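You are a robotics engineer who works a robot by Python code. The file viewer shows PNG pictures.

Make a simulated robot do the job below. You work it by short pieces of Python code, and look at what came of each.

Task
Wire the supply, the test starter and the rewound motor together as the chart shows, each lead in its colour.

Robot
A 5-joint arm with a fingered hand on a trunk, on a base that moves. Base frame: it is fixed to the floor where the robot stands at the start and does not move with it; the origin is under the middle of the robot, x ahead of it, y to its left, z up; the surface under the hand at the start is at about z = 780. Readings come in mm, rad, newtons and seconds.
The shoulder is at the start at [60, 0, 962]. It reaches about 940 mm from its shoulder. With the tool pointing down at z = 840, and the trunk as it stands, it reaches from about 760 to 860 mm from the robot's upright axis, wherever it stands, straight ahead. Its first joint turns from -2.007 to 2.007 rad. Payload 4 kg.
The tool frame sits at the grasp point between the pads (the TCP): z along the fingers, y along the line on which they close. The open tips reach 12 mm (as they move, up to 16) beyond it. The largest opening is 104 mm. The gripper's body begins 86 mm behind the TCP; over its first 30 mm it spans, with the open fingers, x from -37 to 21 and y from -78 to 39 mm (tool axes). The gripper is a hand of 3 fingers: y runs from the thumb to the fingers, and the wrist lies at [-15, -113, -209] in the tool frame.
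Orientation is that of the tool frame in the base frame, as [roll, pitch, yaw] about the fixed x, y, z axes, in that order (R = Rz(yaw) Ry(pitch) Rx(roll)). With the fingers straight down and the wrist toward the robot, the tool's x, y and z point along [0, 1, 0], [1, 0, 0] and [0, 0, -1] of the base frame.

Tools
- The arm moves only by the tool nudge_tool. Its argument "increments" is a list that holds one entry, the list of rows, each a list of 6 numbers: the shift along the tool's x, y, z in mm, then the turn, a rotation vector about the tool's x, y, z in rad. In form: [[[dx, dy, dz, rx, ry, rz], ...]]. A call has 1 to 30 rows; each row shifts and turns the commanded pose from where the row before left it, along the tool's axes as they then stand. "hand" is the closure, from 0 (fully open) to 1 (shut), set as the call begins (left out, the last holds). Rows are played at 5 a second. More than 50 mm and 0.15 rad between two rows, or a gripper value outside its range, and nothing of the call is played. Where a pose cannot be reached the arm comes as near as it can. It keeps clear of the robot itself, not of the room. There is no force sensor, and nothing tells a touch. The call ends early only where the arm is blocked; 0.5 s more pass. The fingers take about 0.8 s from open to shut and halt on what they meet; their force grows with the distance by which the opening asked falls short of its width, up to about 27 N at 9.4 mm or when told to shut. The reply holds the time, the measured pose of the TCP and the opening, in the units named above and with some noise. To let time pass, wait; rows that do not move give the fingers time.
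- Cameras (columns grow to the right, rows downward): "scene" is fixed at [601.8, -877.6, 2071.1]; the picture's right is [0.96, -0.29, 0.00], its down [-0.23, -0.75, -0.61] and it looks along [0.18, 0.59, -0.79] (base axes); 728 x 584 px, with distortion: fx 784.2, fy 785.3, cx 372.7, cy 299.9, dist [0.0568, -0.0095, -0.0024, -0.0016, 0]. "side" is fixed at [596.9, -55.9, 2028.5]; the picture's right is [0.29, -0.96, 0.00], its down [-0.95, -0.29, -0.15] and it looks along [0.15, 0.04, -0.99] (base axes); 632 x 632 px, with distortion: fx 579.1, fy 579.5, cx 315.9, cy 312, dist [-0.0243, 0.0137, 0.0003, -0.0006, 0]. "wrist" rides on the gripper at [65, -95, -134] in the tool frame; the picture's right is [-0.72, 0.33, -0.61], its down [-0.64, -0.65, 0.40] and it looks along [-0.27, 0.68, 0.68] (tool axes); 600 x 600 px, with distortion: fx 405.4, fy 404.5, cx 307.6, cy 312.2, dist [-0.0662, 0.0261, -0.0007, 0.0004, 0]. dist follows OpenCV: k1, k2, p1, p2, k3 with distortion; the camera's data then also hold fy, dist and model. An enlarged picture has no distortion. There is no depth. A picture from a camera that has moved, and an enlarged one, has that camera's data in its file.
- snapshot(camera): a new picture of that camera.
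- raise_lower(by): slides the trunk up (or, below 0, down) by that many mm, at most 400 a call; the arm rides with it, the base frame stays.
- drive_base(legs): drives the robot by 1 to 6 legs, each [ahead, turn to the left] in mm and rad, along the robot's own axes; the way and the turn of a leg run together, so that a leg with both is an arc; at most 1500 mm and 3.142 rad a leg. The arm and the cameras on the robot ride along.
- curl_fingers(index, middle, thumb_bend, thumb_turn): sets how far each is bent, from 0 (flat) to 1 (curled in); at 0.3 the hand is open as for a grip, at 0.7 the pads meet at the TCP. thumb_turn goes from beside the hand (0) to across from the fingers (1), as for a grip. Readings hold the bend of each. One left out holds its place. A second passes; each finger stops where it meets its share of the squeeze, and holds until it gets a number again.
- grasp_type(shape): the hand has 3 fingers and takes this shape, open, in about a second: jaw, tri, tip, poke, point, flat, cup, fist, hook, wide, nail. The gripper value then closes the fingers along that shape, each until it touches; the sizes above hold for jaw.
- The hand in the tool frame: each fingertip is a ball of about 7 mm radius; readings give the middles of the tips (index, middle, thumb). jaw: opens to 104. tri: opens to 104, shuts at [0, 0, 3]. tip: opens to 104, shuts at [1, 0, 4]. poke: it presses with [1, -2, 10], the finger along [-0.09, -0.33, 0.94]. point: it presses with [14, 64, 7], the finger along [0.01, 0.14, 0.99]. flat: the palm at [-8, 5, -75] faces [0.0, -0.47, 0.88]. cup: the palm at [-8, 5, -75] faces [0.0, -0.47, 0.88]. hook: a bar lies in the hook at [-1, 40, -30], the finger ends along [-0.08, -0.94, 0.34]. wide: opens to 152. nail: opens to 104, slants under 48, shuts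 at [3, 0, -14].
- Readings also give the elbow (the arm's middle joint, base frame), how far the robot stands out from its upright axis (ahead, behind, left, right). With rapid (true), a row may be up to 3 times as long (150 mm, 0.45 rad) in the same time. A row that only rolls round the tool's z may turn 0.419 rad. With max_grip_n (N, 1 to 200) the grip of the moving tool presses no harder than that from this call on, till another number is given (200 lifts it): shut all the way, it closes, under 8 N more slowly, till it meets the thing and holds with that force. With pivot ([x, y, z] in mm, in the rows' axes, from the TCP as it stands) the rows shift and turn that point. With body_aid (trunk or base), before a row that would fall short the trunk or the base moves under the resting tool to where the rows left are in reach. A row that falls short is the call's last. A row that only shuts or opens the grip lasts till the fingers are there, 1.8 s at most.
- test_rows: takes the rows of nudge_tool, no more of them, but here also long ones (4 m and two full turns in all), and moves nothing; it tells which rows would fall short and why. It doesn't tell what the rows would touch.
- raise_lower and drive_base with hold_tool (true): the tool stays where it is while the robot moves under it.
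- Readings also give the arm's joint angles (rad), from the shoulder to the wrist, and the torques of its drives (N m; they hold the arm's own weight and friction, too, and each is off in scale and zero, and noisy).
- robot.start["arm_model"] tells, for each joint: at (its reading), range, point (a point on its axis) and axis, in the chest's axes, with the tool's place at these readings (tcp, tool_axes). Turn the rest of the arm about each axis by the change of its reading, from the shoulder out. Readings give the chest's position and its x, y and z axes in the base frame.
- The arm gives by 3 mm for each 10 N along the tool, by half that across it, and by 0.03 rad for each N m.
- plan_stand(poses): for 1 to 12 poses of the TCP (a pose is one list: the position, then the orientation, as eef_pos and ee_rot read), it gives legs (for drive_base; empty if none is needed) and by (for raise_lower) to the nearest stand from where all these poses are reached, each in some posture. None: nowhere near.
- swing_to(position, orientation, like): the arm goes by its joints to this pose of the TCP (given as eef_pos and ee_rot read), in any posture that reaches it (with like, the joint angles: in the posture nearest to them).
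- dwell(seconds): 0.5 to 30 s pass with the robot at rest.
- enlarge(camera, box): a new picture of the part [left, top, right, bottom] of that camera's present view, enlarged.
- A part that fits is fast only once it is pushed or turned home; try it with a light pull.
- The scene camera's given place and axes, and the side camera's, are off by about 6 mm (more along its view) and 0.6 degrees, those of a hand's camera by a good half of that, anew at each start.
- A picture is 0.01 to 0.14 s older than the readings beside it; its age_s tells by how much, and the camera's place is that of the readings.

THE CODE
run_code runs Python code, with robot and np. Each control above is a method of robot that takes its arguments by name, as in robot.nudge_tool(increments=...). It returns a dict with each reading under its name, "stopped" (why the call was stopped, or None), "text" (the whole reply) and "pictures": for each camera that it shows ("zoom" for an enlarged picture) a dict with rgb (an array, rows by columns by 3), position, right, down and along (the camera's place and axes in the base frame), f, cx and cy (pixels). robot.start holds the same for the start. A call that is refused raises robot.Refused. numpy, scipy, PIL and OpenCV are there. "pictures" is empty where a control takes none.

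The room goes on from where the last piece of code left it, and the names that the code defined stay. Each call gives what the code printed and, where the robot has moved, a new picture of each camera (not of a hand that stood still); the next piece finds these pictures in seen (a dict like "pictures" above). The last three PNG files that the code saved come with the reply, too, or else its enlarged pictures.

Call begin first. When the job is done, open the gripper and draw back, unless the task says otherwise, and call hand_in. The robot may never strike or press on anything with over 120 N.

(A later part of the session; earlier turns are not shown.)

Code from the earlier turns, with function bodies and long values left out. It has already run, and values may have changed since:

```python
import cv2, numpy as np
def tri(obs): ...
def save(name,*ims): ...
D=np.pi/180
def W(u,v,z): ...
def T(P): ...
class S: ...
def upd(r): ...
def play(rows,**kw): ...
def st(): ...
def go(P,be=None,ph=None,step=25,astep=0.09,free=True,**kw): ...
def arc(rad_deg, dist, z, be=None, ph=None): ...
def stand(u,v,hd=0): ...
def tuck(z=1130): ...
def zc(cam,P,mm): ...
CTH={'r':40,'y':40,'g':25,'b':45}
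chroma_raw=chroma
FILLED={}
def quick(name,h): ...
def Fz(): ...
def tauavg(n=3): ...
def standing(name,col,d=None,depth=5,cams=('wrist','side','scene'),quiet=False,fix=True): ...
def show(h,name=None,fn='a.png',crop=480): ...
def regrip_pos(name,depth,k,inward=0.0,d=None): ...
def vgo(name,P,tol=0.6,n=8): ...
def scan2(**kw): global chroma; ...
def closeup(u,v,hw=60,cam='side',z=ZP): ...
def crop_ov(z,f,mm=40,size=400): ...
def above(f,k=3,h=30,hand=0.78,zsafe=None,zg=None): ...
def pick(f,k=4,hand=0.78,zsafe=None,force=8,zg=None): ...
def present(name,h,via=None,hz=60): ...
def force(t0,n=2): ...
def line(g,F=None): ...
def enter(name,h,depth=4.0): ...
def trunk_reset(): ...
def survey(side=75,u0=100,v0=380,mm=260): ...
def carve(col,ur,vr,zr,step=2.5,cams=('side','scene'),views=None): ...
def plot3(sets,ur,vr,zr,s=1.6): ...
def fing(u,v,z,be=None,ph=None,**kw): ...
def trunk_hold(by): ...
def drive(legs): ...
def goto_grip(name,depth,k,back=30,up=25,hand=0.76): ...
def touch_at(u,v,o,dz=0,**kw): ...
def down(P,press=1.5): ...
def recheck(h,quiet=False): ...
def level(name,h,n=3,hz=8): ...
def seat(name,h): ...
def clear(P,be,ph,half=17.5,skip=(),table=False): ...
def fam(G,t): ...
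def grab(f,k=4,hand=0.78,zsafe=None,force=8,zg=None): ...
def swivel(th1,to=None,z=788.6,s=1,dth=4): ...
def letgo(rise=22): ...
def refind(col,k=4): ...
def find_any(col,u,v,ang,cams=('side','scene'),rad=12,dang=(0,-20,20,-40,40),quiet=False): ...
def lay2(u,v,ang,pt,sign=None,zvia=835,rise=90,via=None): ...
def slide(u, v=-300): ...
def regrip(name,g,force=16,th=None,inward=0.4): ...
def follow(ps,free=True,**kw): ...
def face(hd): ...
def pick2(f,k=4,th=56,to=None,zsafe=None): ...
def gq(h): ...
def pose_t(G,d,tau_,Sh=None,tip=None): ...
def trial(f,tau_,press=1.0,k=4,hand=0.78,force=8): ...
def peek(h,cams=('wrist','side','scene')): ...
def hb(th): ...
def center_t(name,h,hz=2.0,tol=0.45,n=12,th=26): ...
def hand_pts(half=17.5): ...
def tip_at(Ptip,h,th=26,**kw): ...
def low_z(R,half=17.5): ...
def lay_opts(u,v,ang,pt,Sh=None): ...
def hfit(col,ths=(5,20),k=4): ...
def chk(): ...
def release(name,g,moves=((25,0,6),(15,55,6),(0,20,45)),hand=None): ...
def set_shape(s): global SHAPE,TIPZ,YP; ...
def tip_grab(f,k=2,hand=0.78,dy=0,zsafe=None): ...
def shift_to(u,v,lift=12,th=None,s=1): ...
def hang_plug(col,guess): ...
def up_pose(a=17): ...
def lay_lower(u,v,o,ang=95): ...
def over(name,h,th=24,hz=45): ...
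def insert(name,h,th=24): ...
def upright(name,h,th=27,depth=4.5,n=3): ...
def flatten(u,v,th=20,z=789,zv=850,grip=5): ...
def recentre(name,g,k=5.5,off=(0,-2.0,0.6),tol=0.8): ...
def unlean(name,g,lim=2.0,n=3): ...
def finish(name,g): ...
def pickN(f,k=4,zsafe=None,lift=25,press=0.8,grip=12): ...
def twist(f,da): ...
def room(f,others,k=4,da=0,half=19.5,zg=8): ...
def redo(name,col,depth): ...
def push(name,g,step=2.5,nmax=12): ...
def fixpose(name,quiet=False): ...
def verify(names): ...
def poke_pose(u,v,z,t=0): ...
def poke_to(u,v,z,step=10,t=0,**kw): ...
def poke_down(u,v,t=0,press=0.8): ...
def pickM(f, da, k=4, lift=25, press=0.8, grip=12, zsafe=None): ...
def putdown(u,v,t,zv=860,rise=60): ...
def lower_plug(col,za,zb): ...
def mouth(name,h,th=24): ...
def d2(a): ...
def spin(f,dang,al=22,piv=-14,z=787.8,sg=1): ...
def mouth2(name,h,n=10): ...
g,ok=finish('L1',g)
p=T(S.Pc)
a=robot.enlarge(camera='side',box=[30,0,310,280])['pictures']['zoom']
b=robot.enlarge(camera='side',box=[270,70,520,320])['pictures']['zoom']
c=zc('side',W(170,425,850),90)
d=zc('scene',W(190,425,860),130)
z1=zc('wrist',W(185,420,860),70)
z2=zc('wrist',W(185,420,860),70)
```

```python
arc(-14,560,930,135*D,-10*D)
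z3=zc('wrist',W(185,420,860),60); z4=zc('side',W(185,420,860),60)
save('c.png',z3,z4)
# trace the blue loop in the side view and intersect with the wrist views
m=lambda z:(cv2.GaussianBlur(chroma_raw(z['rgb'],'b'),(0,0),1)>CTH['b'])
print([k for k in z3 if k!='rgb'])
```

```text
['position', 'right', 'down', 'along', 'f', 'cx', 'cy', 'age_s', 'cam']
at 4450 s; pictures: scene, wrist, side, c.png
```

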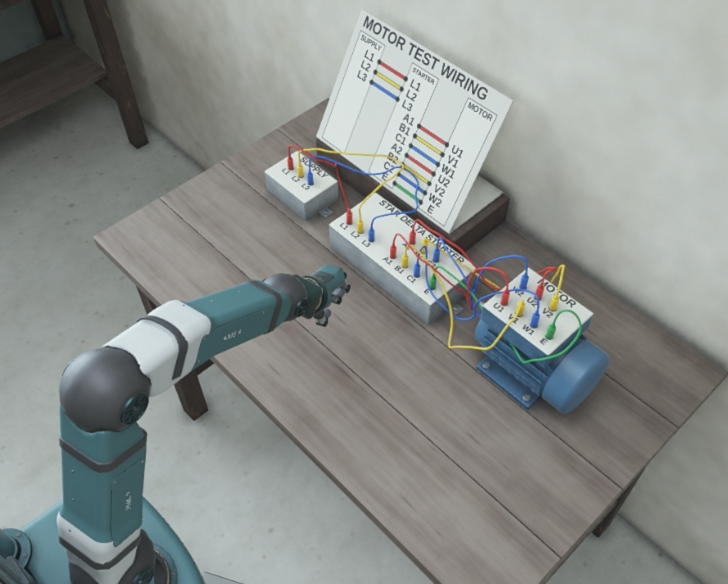

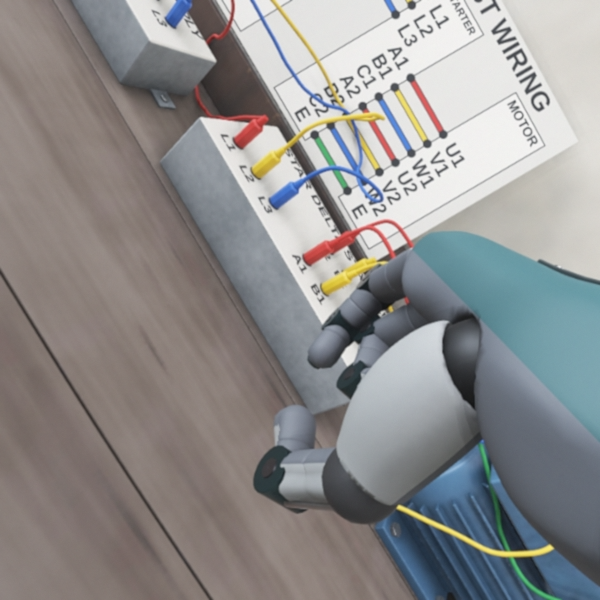

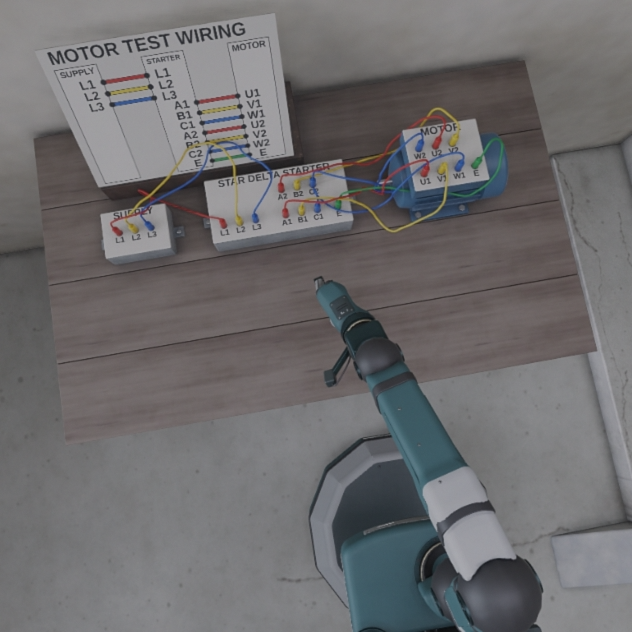

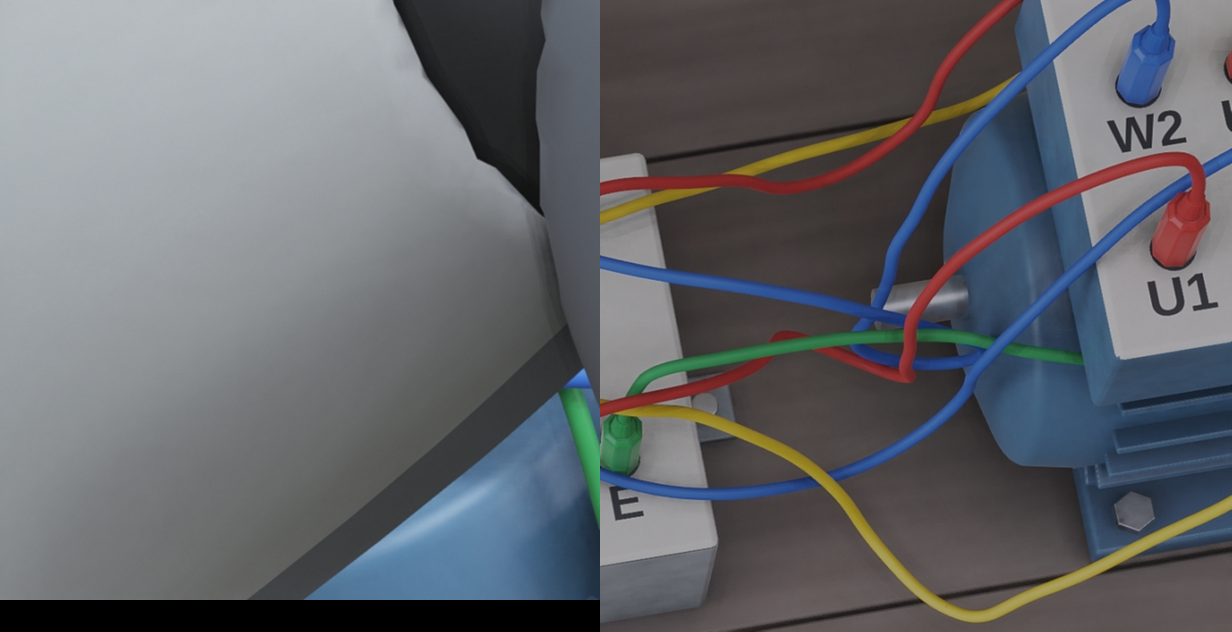

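```python
wp=np.array([(480,130),(400,165),(330,182),(290,193),(262,220),(247,265),(252,320),(280,365),(320,378),(360,365),(385,330),(410,260),(440,160),(475,20)],float)
sp=np.array([(345,165),(310,220),(290,255),(278,300),(262,335),(255,347),(275,358),(320,364),(360,360),(382,350),(340,328),(280,315),(200,297),(100,278)],float)
def dens(p,n=12): return np.vstack([np.linspace(p[i],p[i+1],n,endpoint=False) for i in range(len(p)-1)])
A=dens(wp);B=dens(sp)
E=np.array([[tri([(z1,a),(z4,b)])[1][0] for b in B] for a in A[::2]])
e0,_=tri([(z1,(275,262)),(z4,(274,307))]); e1,_=tri([(z1,(315,378)),(z4,(368,297))]); print('shaft',T(e0),T(e1))
out=[]
for i,a in enumerate(A[::2]):
    j0=int(i*2*len(B)/len(A)); js=np.arange(max(0,j0-25),min(len(B),j0+25)); j=js[E[i,js].argmin()]
    if E[i,j]<0.6:
        P=tri([(z1,a),(z4,B[j])])[0]; t=np.clip((P-e0)@(e1-e0)/np.sum((e1-e0)**2),0,1); out.append((np.linalg.norm(P-e0-t*(e1-e0)),T(P)))
out.sort(key=lambda x:x[0]); print(out[:5])
tuck(); play([[0]*6]*5,hand=0.0); drive([[-250,0]]); upd(robot.dwell(seconds=5))
verify(list(FILLED)); st()
```

```text
shaft [173.46 427.77 855.72] [203.84 426.59 853.83]
[(np.float64(8.244841543511969), array([173.78, 429.17, 847.56])), (np.float64(13.044944242193756), array([166.22, 417.26, 858.46])), (np.float64(15.866699005483202), array([164.88, 415.31, 860.52])), (np.float64(18.121382640470806), array([171.08, 409.81, 856.16])), (np.float64(18.504729279752336), array([169.73, 409.73, 857.48]))]
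C2 b depth 16.1 [-0.07  0.29] [47, 59]
B2 y depth 16.3 [-0.05  0.02] [46, 34]
V2 y depth 16.3 [ 0.37 -0.7 ] [55, 65]
A2 r depth 16.2 [-1.67  1.34] [34, 53]
U2 r depth 16.2 [-0.45 -0.94] [56, 51]
W2 b depth 16.0 [ 0.94 -0.81] [47, 51]
E g depth 16.1 [-0.2  -0.82] [37, 55]
mE g depth 16.1 [-0.79  0.03] [55, 61]
C1 b depth 15.8 [-0.13 -0.17] [41, 62]
W1 b depth 16.2 [ 1.19 -0.56] [44, 59]
B1 y depth 16.3 [-0.48  0.06] [48, 63]
V1 y depth 16.2 [-0.21 -0.29] [44, 54]
A1 r depth 16.3 [-0.49  0.21] [47, 60]
U1 r depth 16.3 [ 1.03 -0.38] [48, 59]
sL3 b depth 16.0 [ 0.69 -0.49] [47, 65]
L3 b depth 16.1 [-0.42  0.13] [42, 62]
sL2 y depth 16.1 [ 0.54 -0.43] [52, 67]
L2 y depth 16.3 [-0.04 -0.11] [48, 64]
sL1 r depth 16.3 [ 0.02 -0.1 ] [52, 70]
L1 r depth 15.9 [-0.45 -1.14] [45, 62]
TCP(uvz) [ 175.03 -116.91 1134.3 ] radial 3.4 be 135.0 ph -0.2 w 96.5 q [ 0.03 -0.11  1.72  0.74 -0.  ] base [ 160.08 -676.12  962.8 ] hd 1.4 t 4467.3
at 4477 s; pictures: scene, wrist, side, 6974_zoom.png, 6975_zoom.png, 6976_zoom.png
```

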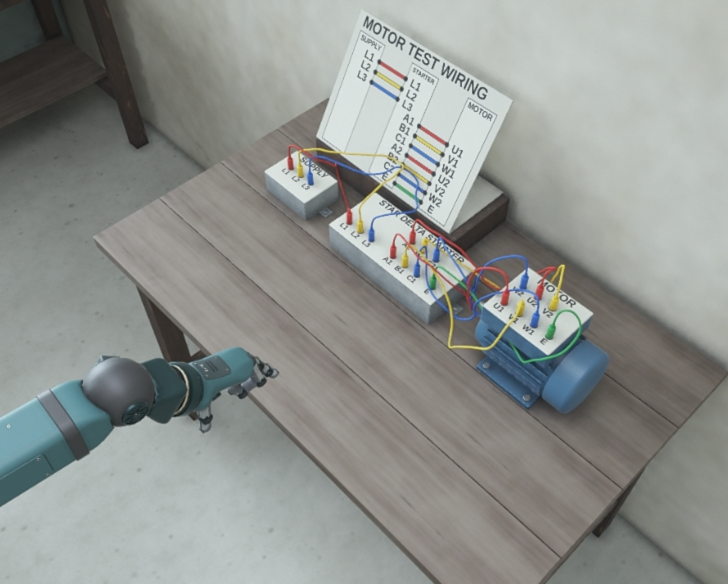

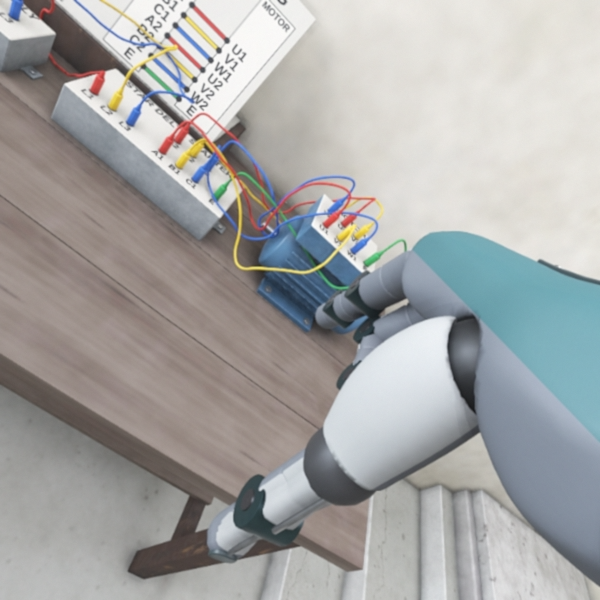

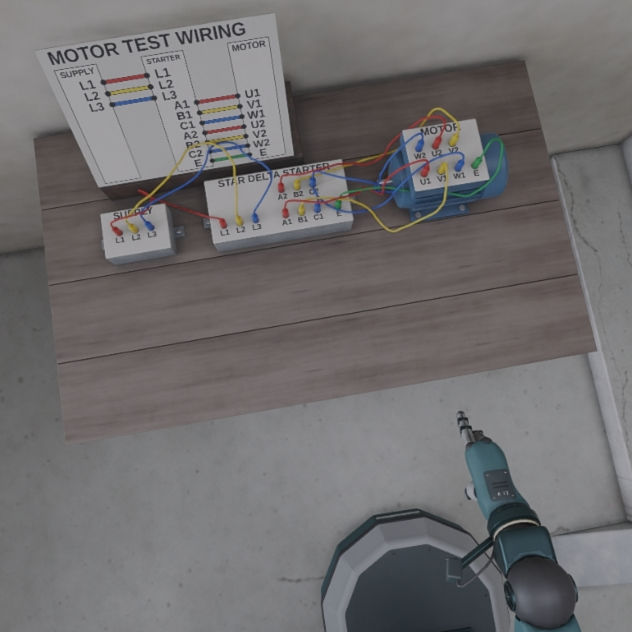

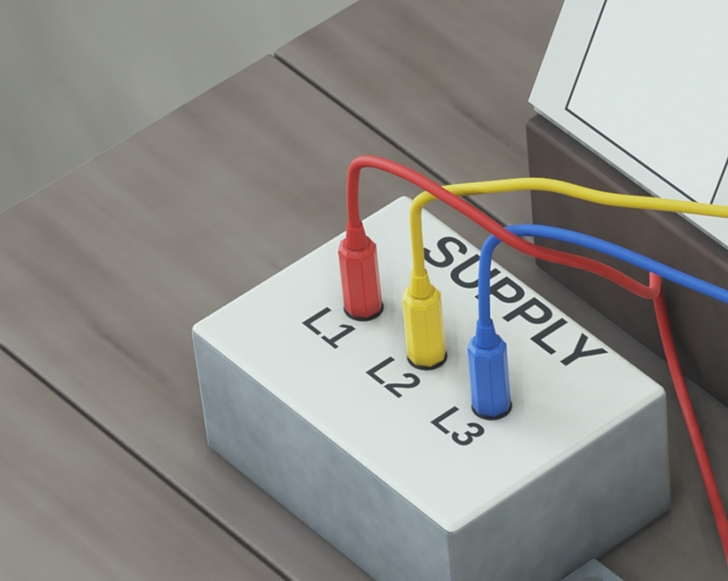

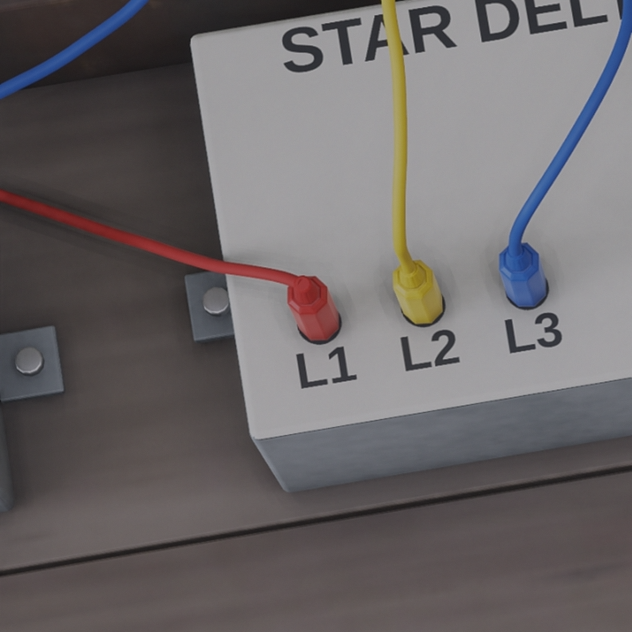

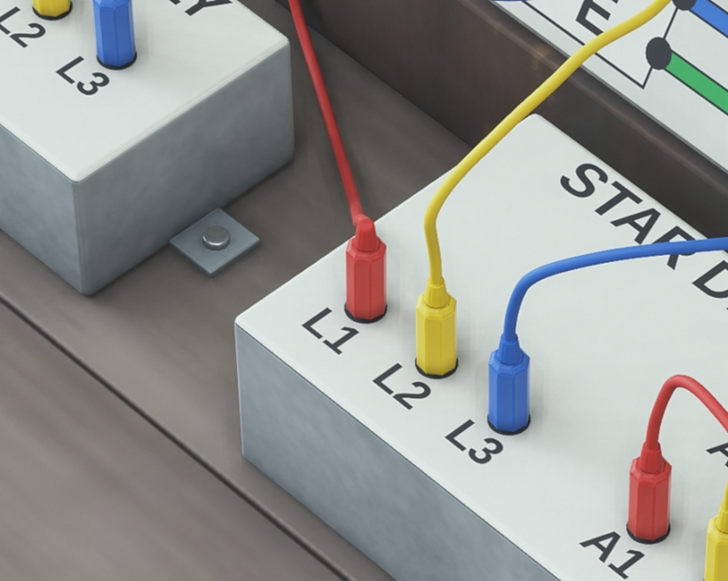

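Request:
hand_in()

```text
Handed in.
```

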